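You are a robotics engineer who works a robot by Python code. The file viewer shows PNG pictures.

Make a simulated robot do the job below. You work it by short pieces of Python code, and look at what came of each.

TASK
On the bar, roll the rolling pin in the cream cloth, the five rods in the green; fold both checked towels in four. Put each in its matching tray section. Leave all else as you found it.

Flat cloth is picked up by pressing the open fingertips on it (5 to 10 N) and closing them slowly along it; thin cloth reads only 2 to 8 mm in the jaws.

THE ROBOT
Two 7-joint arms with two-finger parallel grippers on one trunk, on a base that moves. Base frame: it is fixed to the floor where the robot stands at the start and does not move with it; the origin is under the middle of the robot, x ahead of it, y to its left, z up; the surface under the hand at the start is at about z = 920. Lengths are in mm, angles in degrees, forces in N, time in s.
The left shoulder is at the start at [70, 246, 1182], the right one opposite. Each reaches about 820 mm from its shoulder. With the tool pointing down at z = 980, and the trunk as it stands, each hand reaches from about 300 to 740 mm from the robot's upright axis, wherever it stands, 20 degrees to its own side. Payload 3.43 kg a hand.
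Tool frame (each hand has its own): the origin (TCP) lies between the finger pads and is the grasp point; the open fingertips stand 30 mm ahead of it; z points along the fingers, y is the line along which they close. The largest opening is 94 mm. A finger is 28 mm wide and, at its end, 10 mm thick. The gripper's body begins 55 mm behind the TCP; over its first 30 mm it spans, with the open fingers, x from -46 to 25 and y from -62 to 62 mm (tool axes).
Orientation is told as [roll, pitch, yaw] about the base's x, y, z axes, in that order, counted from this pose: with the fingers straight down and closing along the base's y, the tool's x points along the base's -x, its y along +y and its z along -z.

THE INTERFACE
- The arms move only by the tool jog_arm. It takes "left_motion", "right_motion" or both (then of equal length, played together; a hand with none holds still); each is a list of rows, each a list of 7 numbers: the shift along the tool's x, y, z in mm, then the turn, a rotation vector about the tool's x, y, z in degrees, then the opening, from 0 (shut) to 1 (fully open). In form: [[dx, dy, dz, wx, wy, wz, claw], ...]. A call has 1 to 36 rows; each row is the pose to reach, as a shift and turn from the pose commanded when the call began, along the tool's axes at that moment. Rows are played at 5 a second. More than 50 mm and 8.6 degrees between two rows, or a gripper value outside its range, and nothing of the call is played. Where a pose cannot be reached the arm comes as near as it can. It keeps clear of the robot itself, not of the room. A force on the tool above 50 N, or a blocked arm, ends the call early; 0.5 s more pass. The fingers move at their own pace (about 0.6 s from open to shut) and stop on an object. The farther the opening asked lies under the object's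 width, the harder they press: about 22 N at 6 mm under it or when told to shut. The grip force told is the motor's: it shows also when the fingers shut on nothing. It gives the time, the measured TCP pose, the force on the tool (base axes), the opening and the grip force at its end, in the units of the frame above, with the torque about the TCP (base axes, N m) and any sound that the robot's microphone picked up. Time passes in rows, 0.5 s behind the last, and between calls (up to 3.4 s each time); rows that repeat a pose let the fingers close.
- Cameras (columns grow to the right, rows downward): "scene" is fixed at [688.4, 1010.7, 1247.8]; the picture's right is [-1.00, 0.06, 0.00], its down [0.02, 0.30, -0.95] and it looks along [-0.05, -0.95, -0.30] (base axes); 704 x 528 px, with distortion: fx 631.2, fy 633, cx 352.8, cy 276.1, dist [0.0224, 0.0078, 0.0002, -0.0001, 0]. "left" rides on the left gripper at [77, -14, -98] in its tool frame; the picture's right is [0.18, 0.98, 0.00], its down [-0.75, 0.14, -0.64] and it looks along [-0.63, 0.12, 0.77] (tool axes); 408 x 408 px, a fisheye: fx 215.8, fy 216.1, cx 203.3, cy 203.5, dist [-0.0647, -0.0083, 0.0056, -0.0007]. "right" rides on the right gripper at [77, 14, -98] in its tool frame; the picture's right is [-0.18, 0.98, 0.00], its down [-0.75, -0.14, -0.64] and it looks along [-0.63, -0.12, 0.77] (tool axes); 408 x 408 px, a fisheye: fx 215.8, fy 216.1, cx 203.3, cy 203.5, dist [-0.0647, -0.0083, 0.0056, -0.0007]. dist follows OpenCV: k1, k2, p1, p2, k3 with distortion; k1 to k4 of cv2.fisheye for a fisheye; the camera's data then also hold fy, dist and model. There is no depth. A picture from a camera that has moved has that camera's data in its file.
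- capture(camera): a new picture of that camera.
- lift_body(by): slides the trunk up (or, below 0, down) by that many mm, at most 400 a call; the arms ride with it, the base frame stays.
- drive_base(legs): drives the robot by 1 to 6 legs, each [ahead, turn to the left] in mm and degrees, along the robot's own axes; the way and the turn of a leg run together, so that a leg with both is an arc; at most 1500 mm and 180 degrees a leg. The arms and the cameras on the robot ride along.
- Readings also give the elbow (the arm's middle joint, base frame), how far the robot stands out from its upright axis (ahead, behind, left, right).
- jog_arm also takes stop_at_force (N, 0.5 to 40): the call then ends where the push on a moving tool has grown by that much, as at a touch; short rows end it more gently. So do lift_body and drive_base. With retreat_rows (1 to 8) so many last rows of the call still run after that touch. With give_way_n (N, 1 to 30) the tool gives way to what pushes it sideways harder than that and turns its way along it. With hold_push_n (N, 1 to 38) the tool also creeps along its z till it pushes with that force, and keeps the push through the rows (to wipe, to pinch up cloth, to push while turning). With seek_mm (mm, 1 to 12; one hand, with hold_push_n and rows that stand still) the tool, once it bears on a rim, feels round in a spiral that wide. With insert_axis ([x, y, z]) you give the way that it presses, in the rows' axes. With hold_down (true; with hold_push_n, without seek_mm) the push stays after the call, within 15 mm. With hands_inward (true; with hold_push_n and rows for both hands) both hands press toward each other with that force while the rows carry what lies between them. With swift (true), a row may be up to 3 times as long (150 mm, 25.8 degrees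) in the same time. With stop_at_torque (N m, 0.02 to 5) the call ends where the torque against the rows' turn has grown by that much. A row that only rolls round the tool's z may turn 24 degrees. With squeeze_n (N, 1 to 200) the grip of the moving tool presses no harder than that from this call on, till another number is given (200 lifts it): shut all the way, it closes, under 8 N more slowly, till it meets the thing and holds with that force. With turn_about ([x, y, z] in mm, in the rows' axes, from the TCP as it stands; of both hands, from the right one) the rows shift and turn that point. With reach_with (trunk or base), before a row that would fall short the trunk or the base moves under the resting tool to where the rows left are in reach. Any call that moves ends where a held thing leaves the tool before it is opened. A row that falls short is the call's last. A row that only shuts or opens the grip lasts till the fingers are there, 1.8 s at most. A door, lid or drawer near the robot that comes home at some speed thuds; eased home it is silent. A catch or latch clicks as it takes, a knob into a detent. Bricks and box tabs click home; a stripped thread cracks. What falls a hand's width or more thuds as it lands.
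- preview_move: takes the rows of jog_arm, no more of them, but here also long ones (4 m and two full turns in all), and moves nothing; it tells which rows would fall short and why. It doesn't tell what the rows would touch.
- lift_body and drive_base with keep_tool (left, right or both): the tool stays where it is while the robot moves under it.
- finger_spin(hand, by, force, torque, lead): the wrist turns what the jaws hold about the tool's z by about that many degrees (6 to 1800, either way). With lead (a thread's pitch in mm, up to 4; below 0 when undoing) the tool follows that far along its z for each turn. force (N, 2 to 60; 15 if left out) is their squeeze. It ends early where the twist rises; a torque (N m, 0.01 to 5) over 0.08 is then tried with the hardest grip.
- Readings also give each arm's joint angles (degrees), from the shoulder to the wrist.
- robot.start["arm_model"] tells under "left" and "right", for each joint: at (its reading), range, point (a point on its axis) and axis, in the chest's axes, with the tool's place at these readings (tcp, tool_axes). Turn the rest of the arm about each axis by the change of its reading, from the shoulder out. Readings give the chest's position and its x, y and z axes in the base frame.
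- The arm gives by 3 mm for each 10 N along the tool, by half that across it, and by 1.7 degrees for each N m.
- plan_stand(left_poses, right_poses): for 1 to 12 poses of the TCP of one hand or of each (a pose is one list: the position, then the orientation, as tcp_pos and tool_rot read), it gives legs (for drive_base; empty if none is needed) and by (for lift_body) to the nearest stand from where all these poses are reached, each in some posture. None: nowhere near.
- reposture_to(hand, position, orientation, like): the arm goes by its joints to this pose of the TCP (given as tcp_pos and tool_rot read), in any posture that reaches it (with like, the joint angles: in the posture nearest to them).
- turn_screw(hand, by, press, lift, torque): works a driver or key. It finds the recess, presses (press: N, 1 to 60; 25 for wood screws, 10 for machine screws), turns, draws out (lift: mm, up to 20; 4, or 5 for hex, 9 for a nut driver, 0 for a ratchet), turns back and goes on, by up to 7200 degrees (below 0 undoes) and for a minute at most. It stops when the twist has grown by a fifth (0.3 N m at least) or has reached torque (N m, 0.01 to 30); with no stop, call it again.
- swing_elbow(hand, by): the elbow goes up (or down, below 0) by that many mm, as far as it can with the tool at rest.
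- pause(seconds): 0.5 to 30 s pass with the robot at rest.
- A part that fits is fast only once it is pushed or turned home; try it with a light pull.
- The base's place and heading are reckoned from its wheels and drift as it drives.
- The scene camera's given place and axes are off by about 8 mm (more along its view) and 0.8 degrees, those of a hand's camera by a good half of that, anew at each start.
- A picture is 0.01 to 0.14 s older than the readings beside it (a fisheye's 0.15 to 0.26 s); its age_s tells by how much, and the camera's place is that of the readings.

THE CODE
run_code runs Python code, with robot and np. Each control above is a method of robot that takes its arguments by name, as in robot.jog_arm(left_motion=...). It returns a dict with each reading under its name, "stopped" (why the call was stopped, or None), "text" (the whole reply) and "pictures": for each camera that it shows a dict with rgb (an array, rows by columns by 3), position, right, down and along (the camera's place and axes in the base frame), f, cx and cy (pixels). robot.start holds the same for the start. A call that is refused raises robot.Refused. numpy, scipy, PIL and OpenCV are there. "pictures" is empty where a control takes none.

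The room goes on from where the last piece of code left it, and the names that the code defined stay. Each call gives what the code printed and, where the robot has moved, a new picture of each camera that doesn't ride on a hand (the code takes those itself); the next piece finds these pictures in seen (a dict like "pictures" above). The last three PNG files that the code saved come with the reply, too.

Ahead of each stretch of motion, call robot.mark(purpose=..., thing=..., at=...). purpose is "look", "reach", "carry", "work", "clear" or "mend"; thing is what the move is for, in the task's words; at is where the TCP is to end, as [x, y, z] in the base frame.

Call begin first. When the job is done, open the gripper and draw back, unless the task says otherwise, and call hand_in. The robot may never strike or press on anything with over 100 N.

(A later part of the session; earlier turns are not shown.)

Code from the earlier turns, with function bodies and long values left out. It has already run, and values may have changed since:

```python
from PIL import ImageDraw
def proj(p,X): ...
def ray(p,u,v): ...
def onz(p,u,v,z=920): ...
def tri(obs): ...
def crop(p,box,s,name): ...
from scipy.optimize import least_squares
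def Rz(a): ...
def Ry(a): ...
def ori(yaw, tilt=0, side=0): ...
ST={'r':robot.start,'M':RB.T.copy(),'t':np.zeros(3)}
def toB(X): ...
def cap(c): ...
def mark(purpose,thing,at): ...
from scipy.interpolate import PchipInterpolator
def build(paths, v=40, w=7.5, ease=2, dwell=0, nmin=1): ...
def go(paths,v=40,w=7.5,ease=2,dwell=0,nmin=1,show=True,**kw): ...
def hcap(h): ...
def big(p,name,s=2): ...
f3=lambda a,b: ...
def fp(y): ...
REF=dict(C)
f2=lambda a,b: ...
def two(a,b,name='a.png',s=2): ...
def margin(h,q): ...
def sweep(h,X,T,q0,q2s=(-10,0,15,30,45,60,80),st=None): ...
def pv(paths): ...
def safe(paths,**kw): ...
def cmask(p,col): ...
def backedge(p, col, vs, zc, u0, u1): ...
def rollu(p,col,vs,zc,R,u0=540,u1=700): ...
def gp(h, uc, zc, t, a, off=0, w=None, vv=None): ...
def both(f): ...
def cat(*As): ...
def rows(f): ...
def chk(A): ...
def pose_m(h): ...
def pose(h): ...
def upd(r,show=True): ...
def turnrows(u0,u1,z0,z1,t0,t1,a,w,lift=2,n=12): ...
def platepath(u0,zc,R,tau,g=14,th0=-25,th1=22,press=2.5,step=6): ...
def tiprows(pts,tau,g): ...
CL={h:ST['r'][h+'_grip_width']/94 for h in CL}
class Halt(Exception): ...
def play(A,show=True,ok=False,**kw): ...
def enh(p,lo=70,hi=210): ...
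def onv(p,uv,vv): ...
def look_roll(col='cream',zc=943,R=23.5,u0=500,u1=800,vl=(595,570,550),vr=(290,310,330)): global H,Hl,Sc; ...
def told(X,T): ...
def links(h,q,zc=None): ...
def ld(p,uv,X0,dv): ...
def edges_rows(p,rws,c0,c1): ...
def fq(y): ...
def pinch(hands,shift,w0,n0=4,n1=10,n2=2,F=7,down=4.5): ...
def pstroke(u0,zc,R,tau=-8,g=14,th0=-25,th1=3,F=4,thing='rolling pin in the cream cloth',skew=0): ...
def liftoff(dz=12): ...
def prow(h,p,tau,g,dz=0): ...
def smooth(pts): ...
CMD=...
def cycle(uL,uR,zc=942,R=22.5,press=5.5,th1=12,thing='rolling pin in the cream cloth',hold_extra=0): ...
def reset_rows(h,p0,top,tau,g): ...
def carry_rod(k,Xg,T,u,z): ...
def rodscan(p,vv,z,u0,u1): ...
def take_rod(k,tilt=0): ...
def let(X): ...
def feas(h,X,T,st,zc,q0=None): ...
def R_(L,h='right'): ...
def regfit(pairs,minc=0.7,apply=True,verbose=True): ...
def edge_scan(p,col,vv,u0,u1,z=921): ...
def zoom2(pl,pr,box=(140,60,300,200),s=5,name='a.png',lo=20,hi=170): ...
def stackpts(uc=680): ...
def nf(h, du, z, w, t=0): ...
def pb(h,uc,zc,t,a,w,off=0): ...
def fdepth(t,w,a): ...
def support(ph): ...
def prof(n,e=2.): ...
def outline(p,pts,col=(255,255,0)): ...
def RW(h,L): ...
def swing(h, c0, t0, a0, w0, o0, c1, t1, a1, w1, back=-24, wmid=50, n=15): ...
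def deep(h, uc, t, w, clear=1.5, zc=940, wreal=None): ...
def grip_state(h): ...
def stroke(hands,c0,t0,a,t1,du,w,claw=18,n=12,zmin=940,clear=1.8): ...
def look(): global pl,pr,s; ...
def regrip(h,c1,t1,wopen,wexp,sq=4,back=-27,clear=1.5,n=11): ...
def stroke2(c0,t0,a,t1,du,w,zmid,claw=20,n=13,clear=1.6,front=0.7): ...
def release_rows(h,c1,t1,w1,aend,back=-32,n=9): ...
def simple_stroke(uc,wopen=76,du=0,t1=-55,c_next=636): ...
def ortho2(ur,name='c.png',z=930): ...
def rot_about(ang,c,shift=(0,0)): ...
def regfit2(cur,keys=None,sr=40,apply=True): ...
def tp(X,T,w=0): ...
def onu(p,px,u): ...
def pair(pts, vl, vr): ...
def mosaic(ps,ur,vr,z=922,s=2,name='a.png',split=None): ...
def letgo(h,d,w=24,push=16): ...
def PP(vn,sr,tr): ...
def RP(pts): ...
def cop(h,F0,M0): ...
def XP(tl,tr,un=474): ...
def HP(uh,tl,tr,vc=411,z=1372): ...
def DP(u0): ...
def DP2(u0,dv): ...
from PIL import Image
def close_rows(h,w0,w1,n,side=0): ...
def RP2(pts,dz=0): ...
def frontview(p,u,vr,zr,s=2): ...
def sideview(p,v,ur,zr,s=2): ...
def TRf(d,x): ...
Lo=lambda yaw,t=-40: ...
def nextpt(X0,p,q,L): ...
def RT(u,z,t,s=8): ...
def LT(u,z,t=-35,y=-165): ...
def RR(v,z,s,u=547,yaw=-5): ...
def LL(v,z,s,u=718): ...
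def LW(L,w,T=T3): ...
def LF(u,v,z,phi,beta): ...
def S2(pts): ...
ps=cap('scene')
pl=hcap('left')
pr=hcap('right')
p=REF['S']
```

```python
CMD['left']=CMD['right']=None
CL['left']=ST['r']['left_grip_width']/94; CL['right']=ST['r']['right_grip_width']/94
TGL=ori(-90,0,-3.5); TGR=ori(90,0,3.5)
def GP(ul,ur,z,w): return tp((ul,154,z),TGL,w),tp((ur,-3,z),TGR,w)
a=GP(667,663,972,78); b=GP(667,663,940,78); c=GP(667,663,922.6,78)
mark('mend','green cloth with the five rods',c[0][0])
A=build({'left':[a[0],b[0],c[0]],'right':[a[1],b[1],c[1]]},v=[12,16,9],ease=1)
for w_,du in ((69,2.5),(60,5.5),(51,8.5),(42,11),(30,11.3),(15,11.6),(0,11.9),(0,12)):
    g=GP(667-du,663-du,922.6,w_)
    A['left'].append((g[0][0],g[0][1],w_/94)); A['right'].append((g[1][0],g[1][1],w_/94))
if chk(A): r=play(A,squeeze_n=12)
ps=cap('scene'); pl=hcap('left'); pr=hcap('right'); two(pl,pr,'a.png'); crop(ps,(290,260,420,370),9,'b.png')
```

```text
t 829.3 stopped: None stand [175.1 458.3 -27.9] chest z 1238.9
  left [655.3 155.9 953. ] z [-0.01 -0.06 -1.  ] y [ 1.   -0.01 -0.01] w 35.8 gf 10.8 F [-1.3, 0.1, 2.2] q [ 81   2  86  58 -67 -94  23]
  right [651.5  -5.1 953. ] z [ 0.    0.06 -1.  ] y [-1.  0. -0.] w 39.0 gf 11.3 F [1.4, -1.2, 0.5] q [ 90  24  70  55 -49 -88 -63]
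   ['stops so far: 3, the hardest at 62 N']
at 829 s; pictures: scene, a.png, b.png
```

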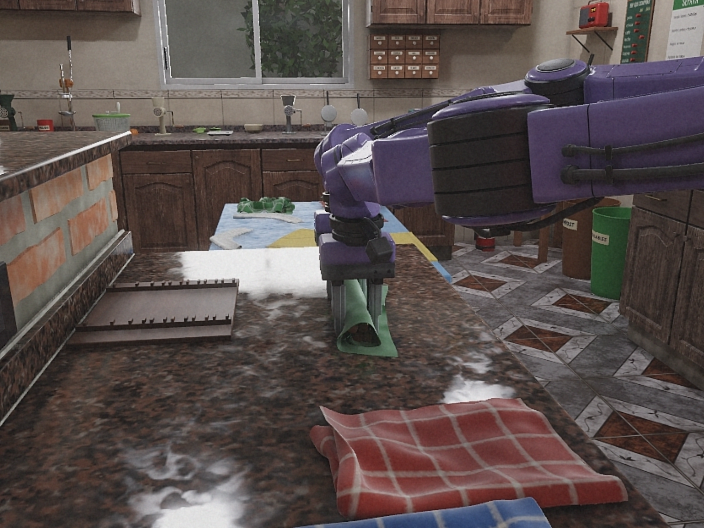

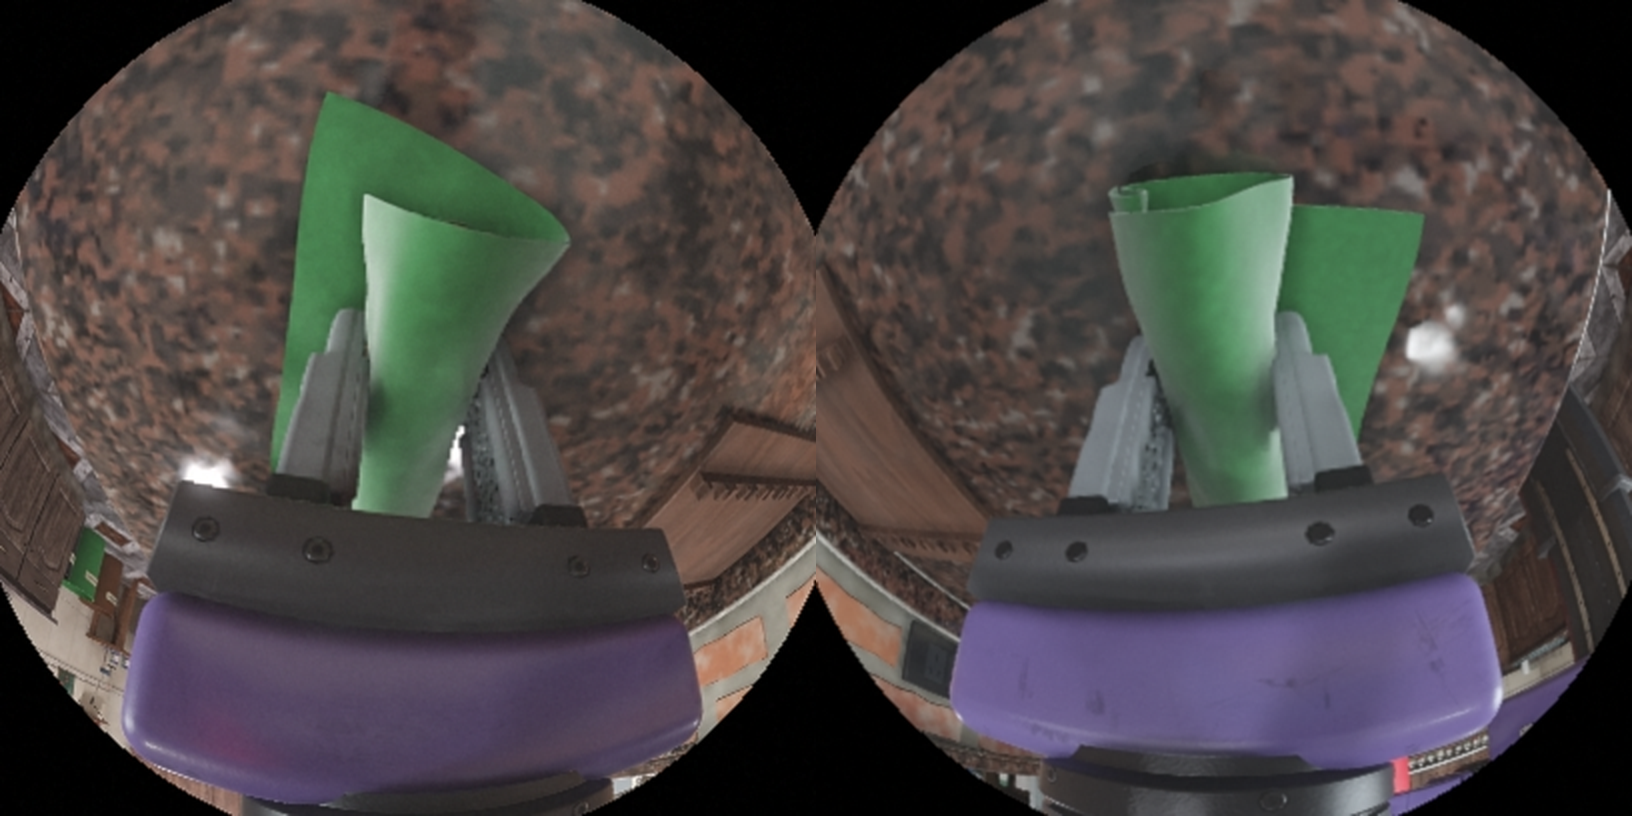

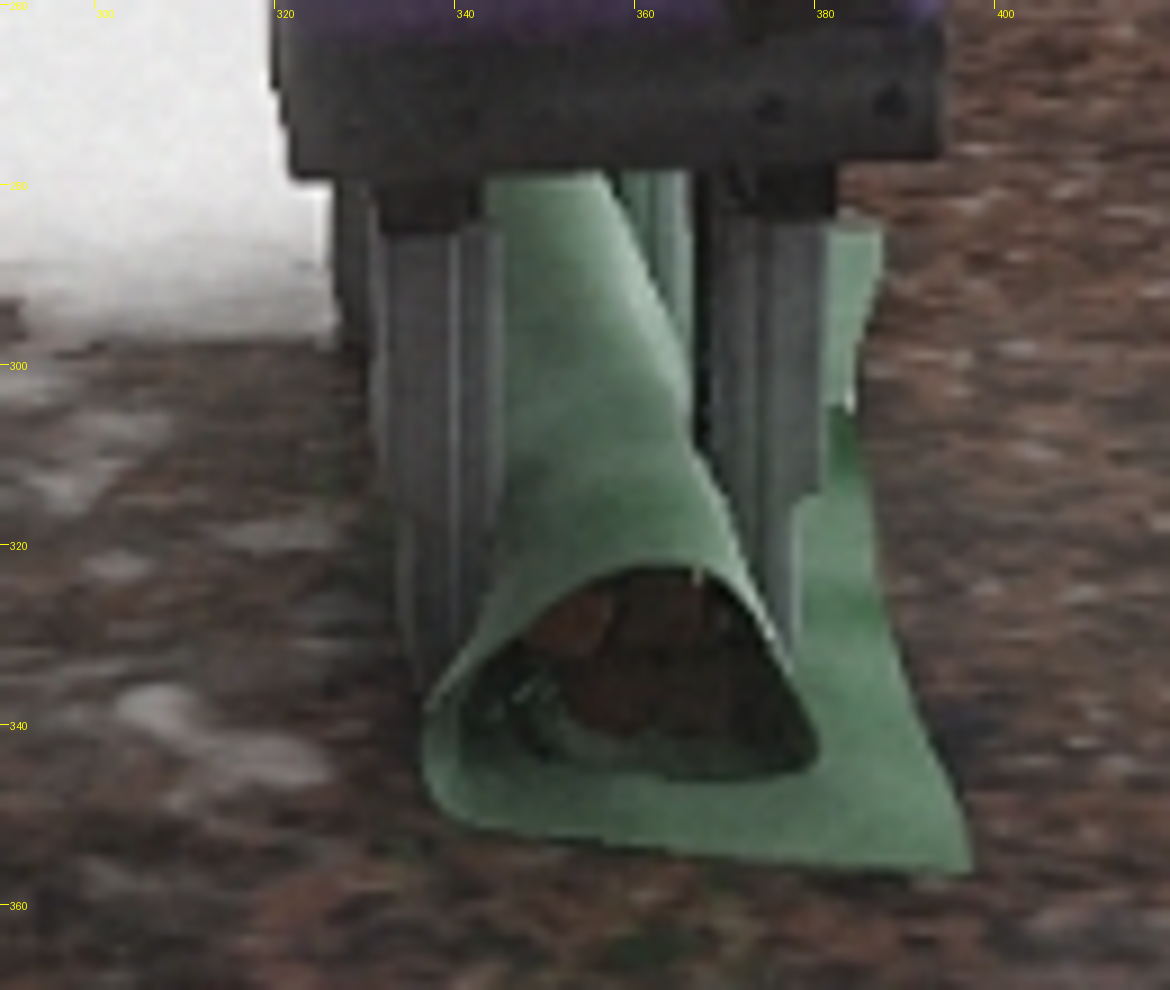

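```python
CMD['left']=CMD['right']=None
def leanrows(t,dz,du=0):
    P={}
    for h in ('left','right'):
        X,T=pose_m(h); tipc=X+30*T[:,2]; piv=tipc+np.array([-29,0,0.])
        P[h]=[]
        for k in (0.33,0.66,1):
            R=Ry(t*k); P[h].append((piv+R@(X-piv)+[du*k,0,dz*k],R@T,0))
    return P
P=leanrows(-50,14)
mark('carry','green cloth with the five rods',P['left'][-1][0])
r=safe(P,v=14,w=5)
ps=cap('scene'); pl=hcap('left'); pr=hcap('right'); two(pl,pr,'a.png'); crop(ps,(310,240,460,370),8,'b.png')
```

```text
t 832.3 stopped: None stand [175.1 458.3 -27.9] chest z 1238.6
  left [621.3 155.3 978.2] z [ 0.76 -0.05 -0.64] y [ 0.64 -0.    0.77] w 27.6 gf 10.6 F [-5.0, 2.8, -1.5] q [  93   -8   64   81  -94 -106   68]
  right [618.1  -5.6 978. ] z [ 0.77  0.06 -0.64] y [-0.64  0.01 -0.77] w 27.2 gf 11.0 F [0.9, -2.5, -0.9] q [  84   60   75  103 -115  -27  -50]
   ['stops so far: 3, the hardest at 62 N']
at 832 s; pictures: scene, a.png, b.png
```

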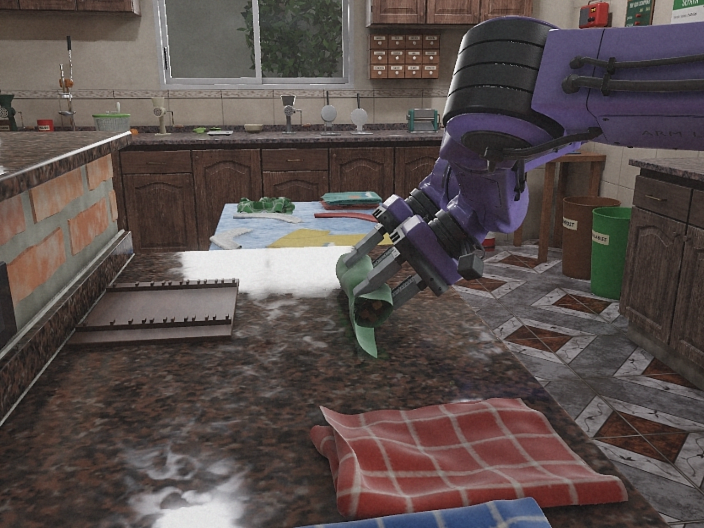

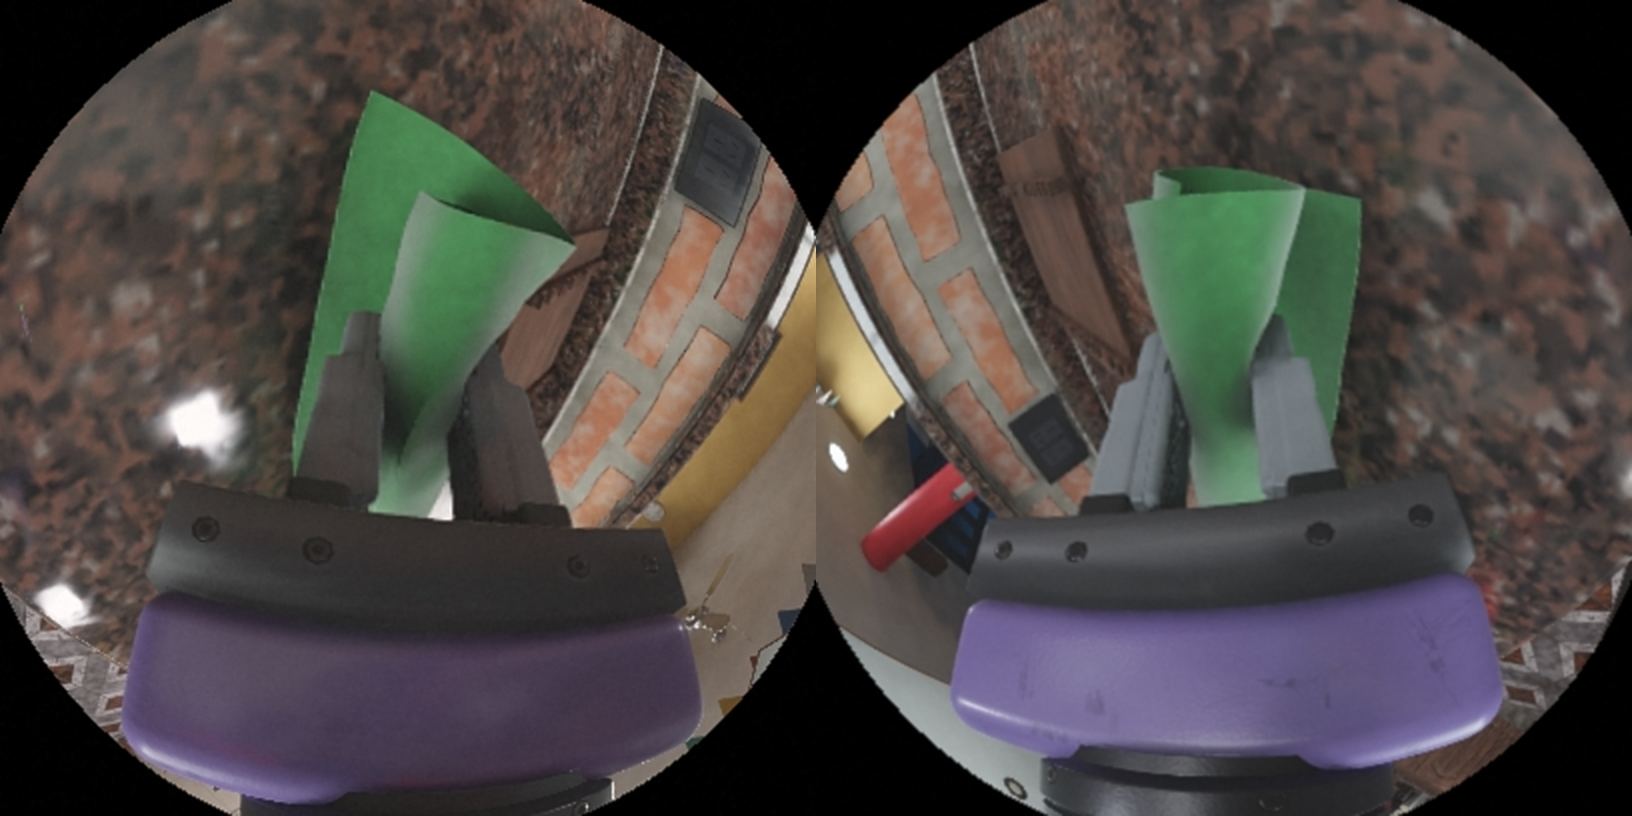

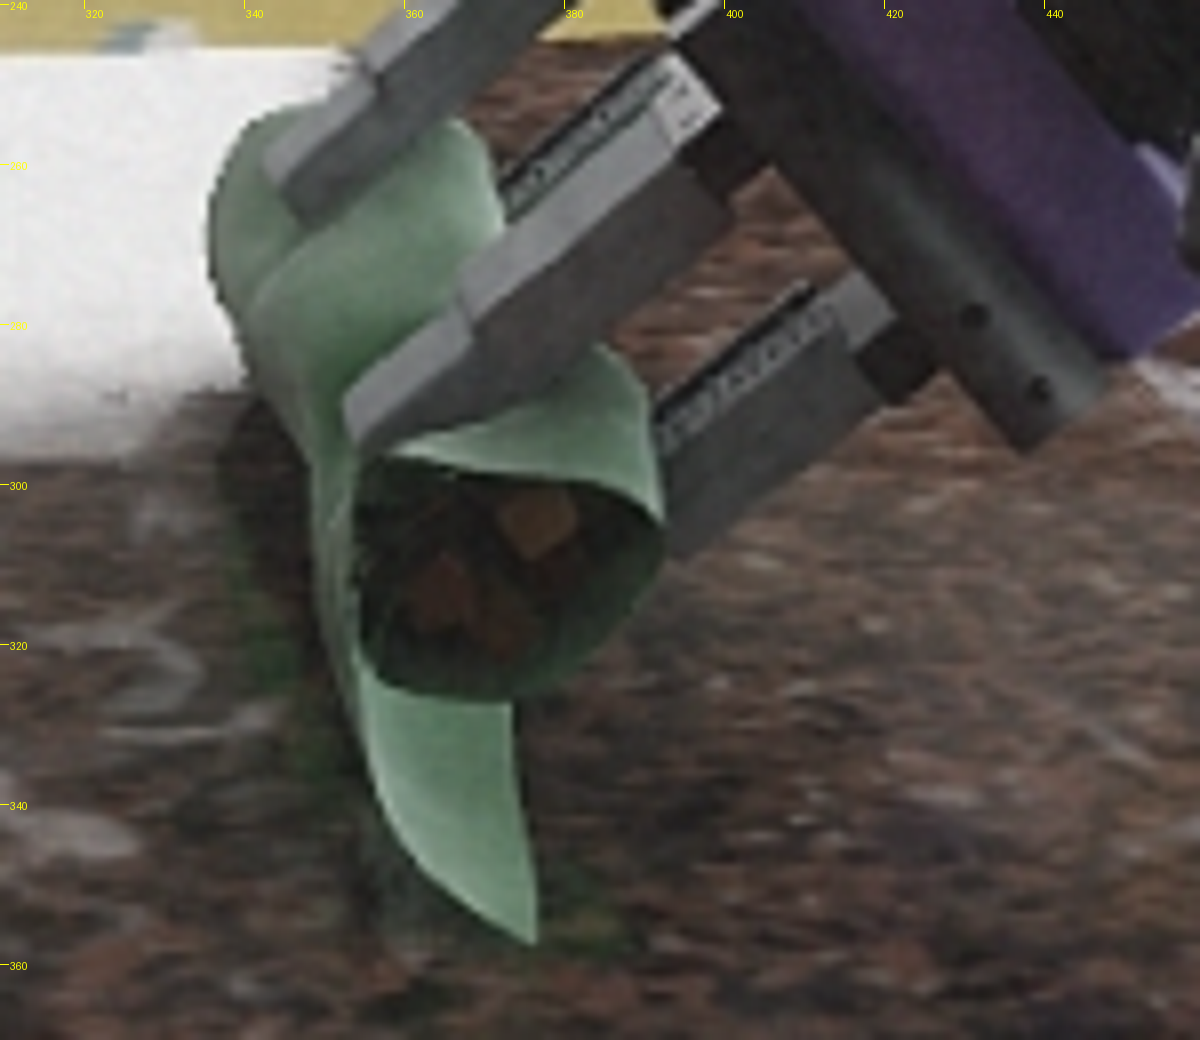

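```python
print([l for l in ST['r']['text'].split('\n') if l.startswith('stands out')])
CMD['left']=CMD['right']=None
# the held roll's frame: middle between the fingertips
def holdframe():
    G={h:pose(h) for h in('left','right')}
    c=np.mean([G[h][0]+30*G[h][1][:,2] for h in G],0)
    return c,{h:(G[h][0]-c,G[h][1]) for h in G}
def rigid(way,n,e=2.5,claw=0,HF=None):
    # way: list of (centre, yaw, tilt) as changes of turn from now; evenly timed by length
    c,G=HF or holdframe()
    W=np.array([np.r_[c,0,0]]+[np.r_[a[0],a[1],a[2]] for a in way],float)
    d=np.linalg.norm(np.diff(W,axis=0)*[1,1,1,3,3],axis=1); s=np.r_[0,np.cumsum(d)]
    f=PchipInterpolator(s,W); out={h:[] for h in G}
    for k in prof(n,e):
        w=f(min(k,1)*s[-1]); R=Rz(w[3])@Ry(w[4])
        for h in G: out[h].append((w[:3]+R@G[h][0],R@G[h][1],claw))
    return out
c,G=holdframe(); print(c)
A=rigid([((c[0]+4,c[1]+8,1005),-2,0),((690,190,1050),-19,0),((710,295,1062),-37.9,0)],16)
mark('carry','green cloth with the five rods',A['left'][-1][0])
if chk(A): r=play(A)
ps=cap('scene'); pl=hcap('left'); pr=hcap('right'); two(pl,pr,'a.png'); crop(ps,(200,120,480,340),5,'b.png')
```

```text
['stands out: [650.0, 270.0, 310.0, 560.0]']
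[642.65  74.96 958.87]
t 836.1 stopped: None stand [175.1 458.3 -27.9] chest z 1239.2
  left [ 742.3  372.1 1080.3] z [ 0.57 -0.51 -0.64] y [ 0.51 -0.39  0.77] w 27.2 gf 12.0 F [-4.3, 1.2, -2.8] q [ 110   64   62  127 -122  -57   -1]
  right [ 639.9  247.6 1081.3] z [ 0.65 -0.42 -0.64] y [-0.5   0.39 -0.77] w 27.2 gf 12.8 F [1.4, -0.9, -0.6] q [  90   15   84  109 -104 -114   52]
   ['stops so far: 3, the hardest at 62 N']
at 836 s; pictures: scene, a.png, b.png
```

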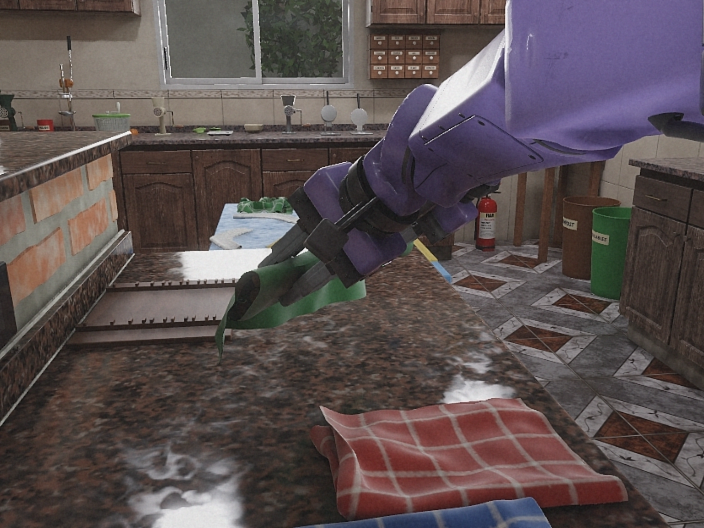

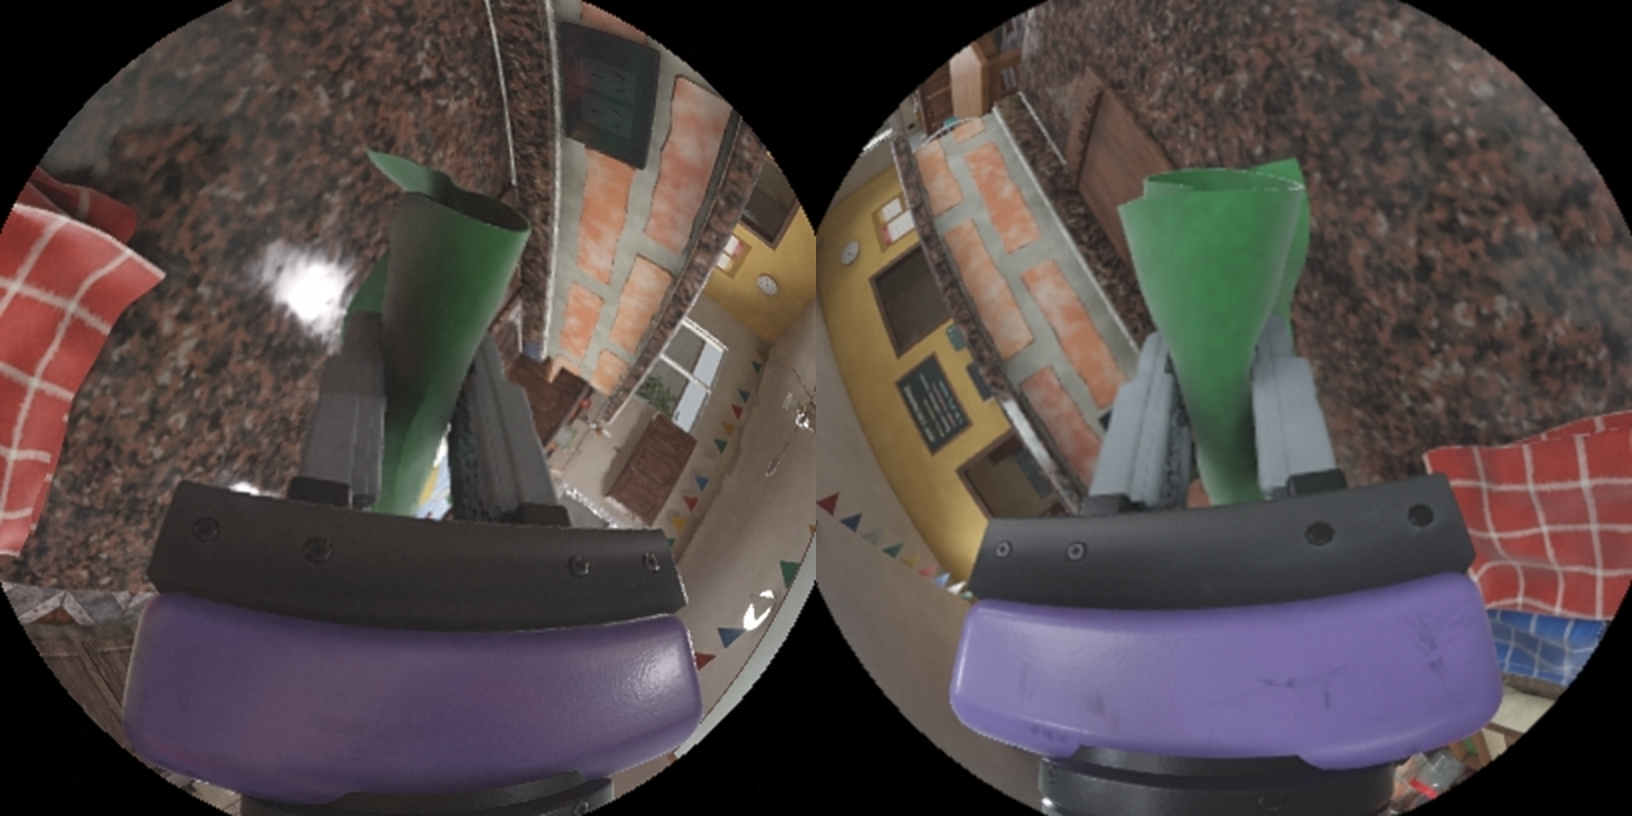

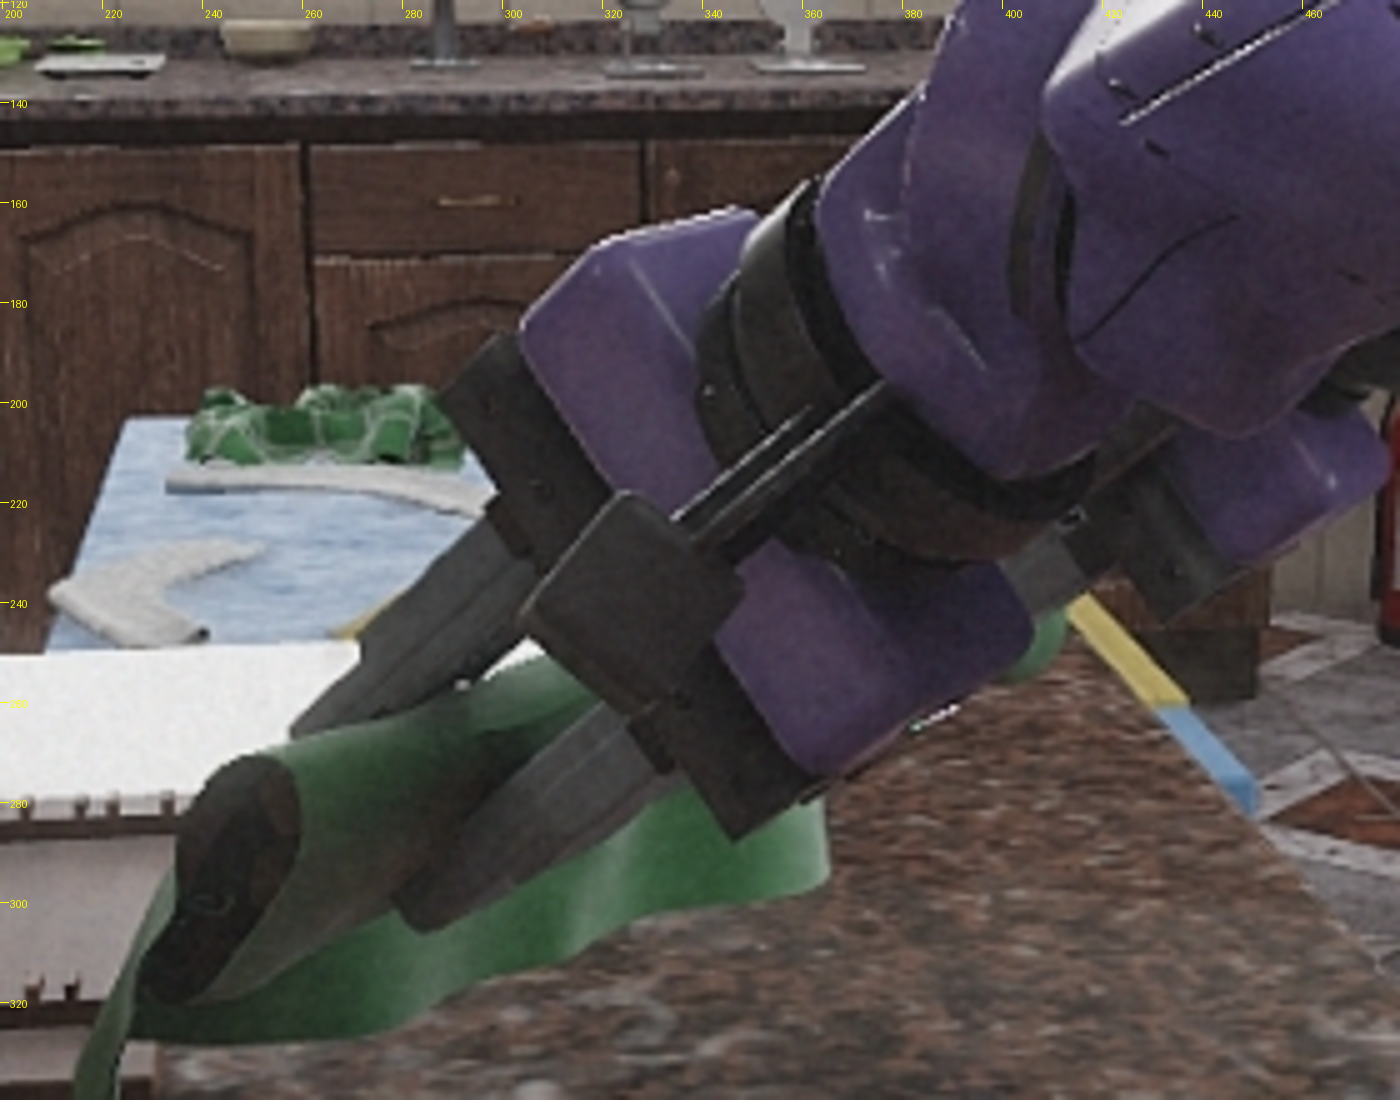

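```python
r=ST['r']; print([l for l in r['text'].split('\n') if l.startswith('stands out') or 'elbow' in l], toB(r['left_elbow']) if 'left_elbow' in r else [k for k in r if 'elbow' in k])
ks=[k for k in REF if k!='S']
W=Image.new('RGB',(408*4,408*4))
for i,k in enumerate(ks):
    im=Image.fromarray(REF[k]['rgb']); ImageDraw.Draw(im).text((3,3),k+str(np.round(REF[k]['position'])),fill=(255,255,0)); W.paste(im,(408*(i%4),408*(i//4)))
W.save('a.png')
```

```text
['left_elbow: [525.0, 832.0, 1279.0]', 'right_elbow: [324.0, 60.0, 1237.0]', 'stands out: [580.0, 270.0, 570.0, 350.0]'] [ 599.05  794.89 1279.  ]
at 836 s; pictures: a.png
```

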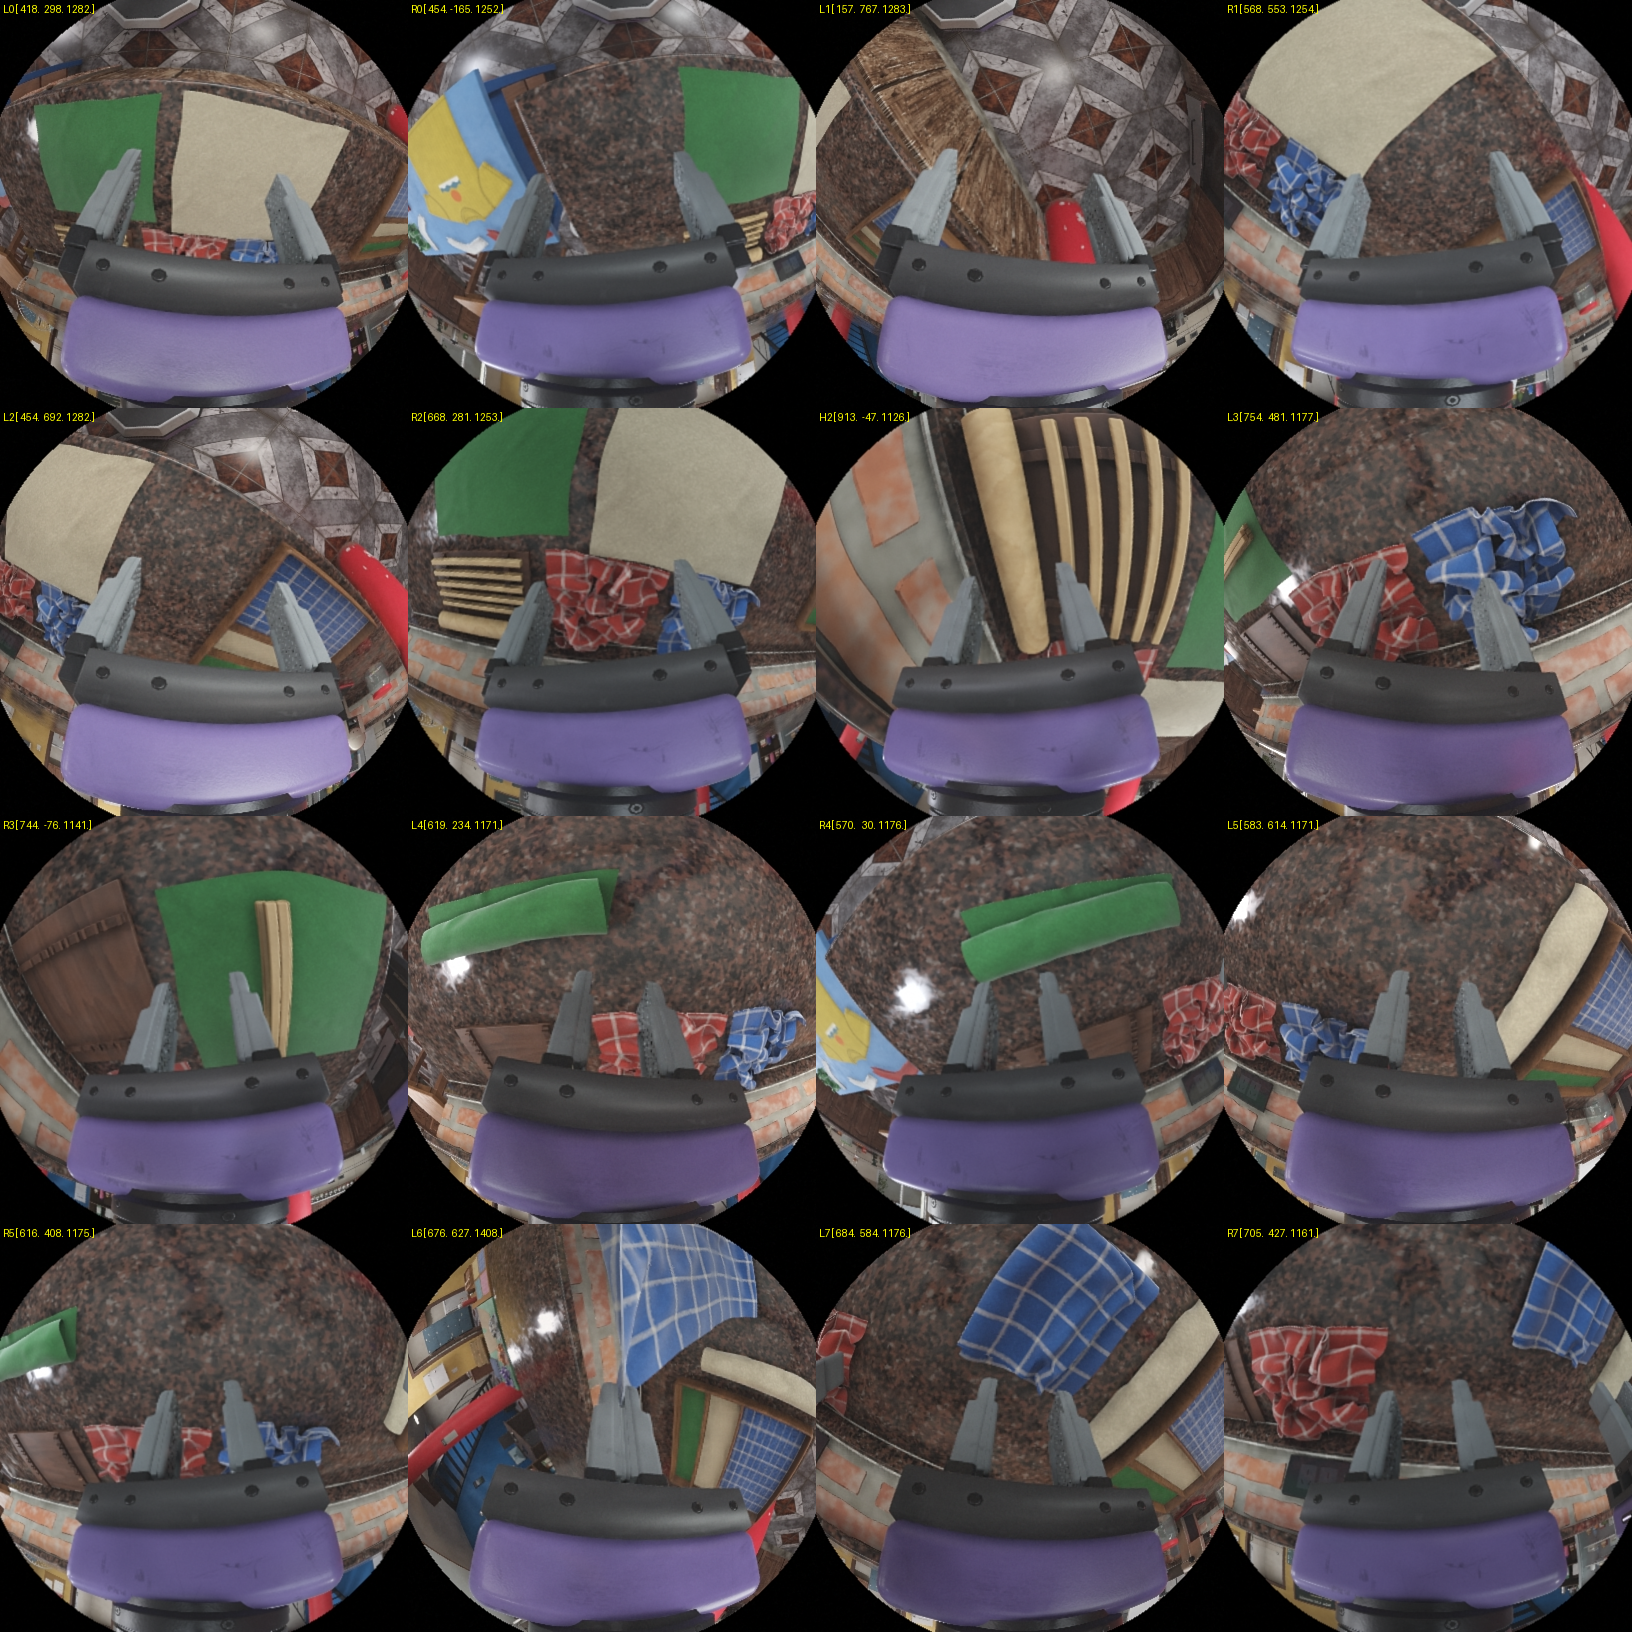

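```python
W=Image.new('RGB',(1632,1632))
for i,k in enumerate(('L1','L2','R1','L6')):
    W.paste(crop(REF[k],(0,0,408,408),2,'t.png'),(816*(i%2),816*(i//2)))
W.save('a.png')
```

```text
at 836 s; pictures: t.png, a.png
```

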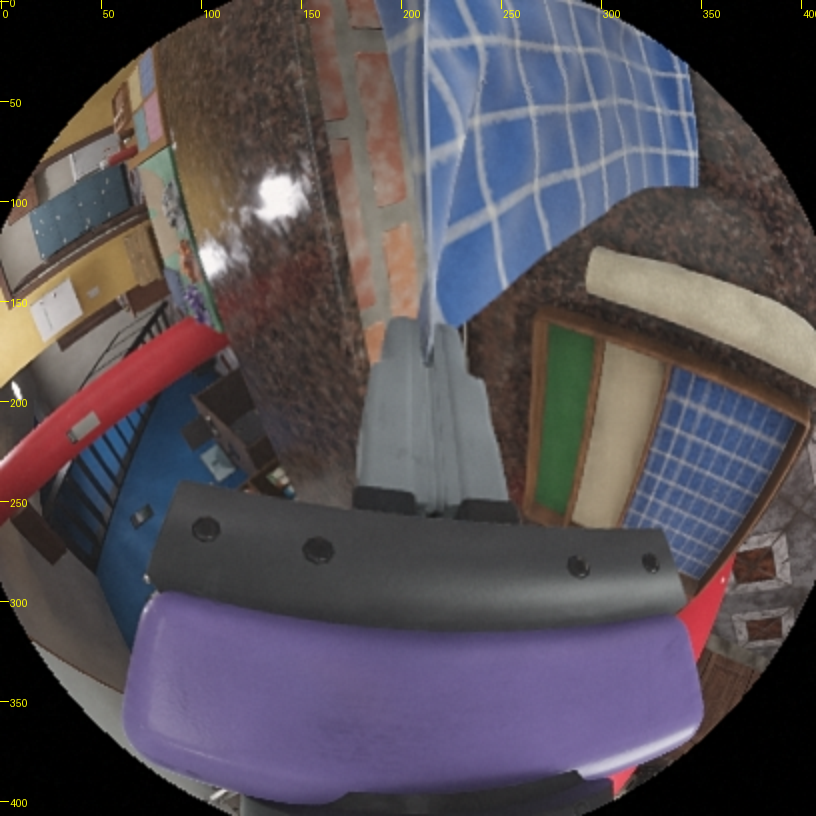

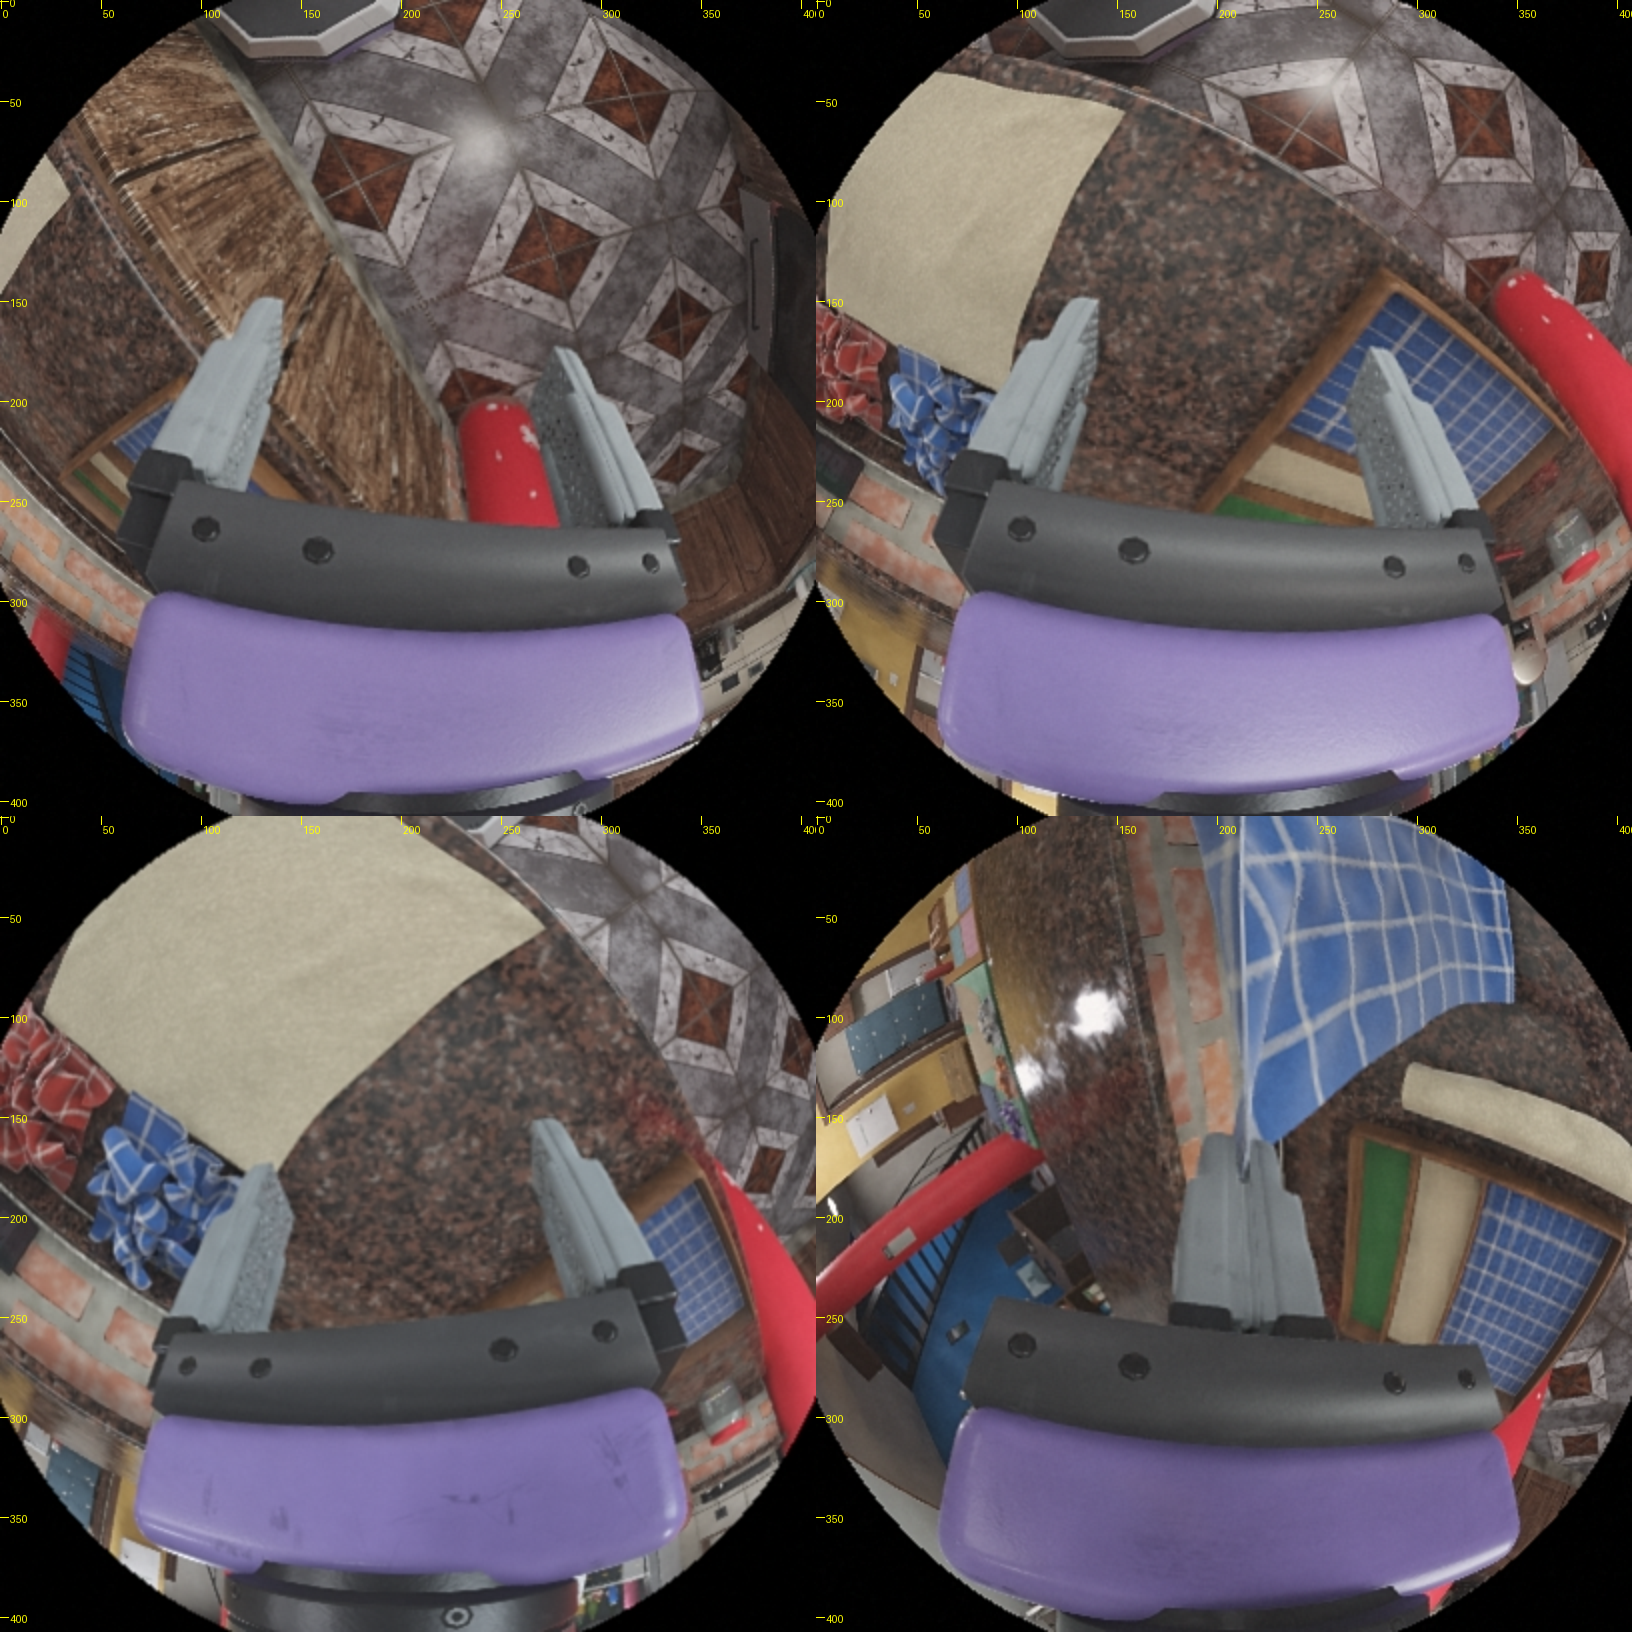

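```python
E=[('L1',(229,215)),('L1',(231,240)),('L1',(233,256)),('L1',(270,228)),('L1',(279,258)),
   ('L2',(339,158)),('L2',(350,178)),('L2',(376,212)),('L2',(398,245)),('L2',(366,141)),('L2',(387,158)),('L2',(403,178)),
   ('R1',(362,190)),('R1',(378,240)),('R1',(384,290)),('R1',(380,192)),('R1',(400,232))]
rs=[(REF[k]['position'],ray(REF[k],*px)) for k,px in E]
def f(x):
    o=[]
    for c_,d in rs:
        d2=d[:2]/np.linalg.norm(d[:2]); w=x[:2]-c_[:2]; o.append(abs(d2[0]*w[1]-d2[1]*w[0])-x[2])
    return o
s=least_squares(f,[330,1600,100]); print(s.x,np.round(s.fun))
print(onz(REF['L1'],247,198,0),onz(REF['L2'],350,135,0),onz(REF['L1'],229,212,0),onz(REF['L1'],263,210,0))
print('jar',tri([(REF['L2'],382,283),(REF['R1'],364,307)]))
for k in ('L6','L2'):
    pass
mosaic([REF['L6'],REF['L2']],(440,960),(860,1400),z=955,s=1.6,name='a.png')
```

```text
[ 333.08 1873.24  129.08] [-10.  -2.  -2.  19.  23.  -5.  34.  29.  15.   4.  15.  -1. -75. -79.  21.  29. -15.]
[ 286.24 1848.4     0.  ] [ 245.32 1872.05    0.  ] [ 466.72 1923.81    0.  ] [ 200.85 2029.6     0.  ]
jar (array([ 629.24, 1707.42, 1056.49]), [array([-0. , -0.1]), array([-0. ,  0.1])])
at 836 s; pictures: a.png
```

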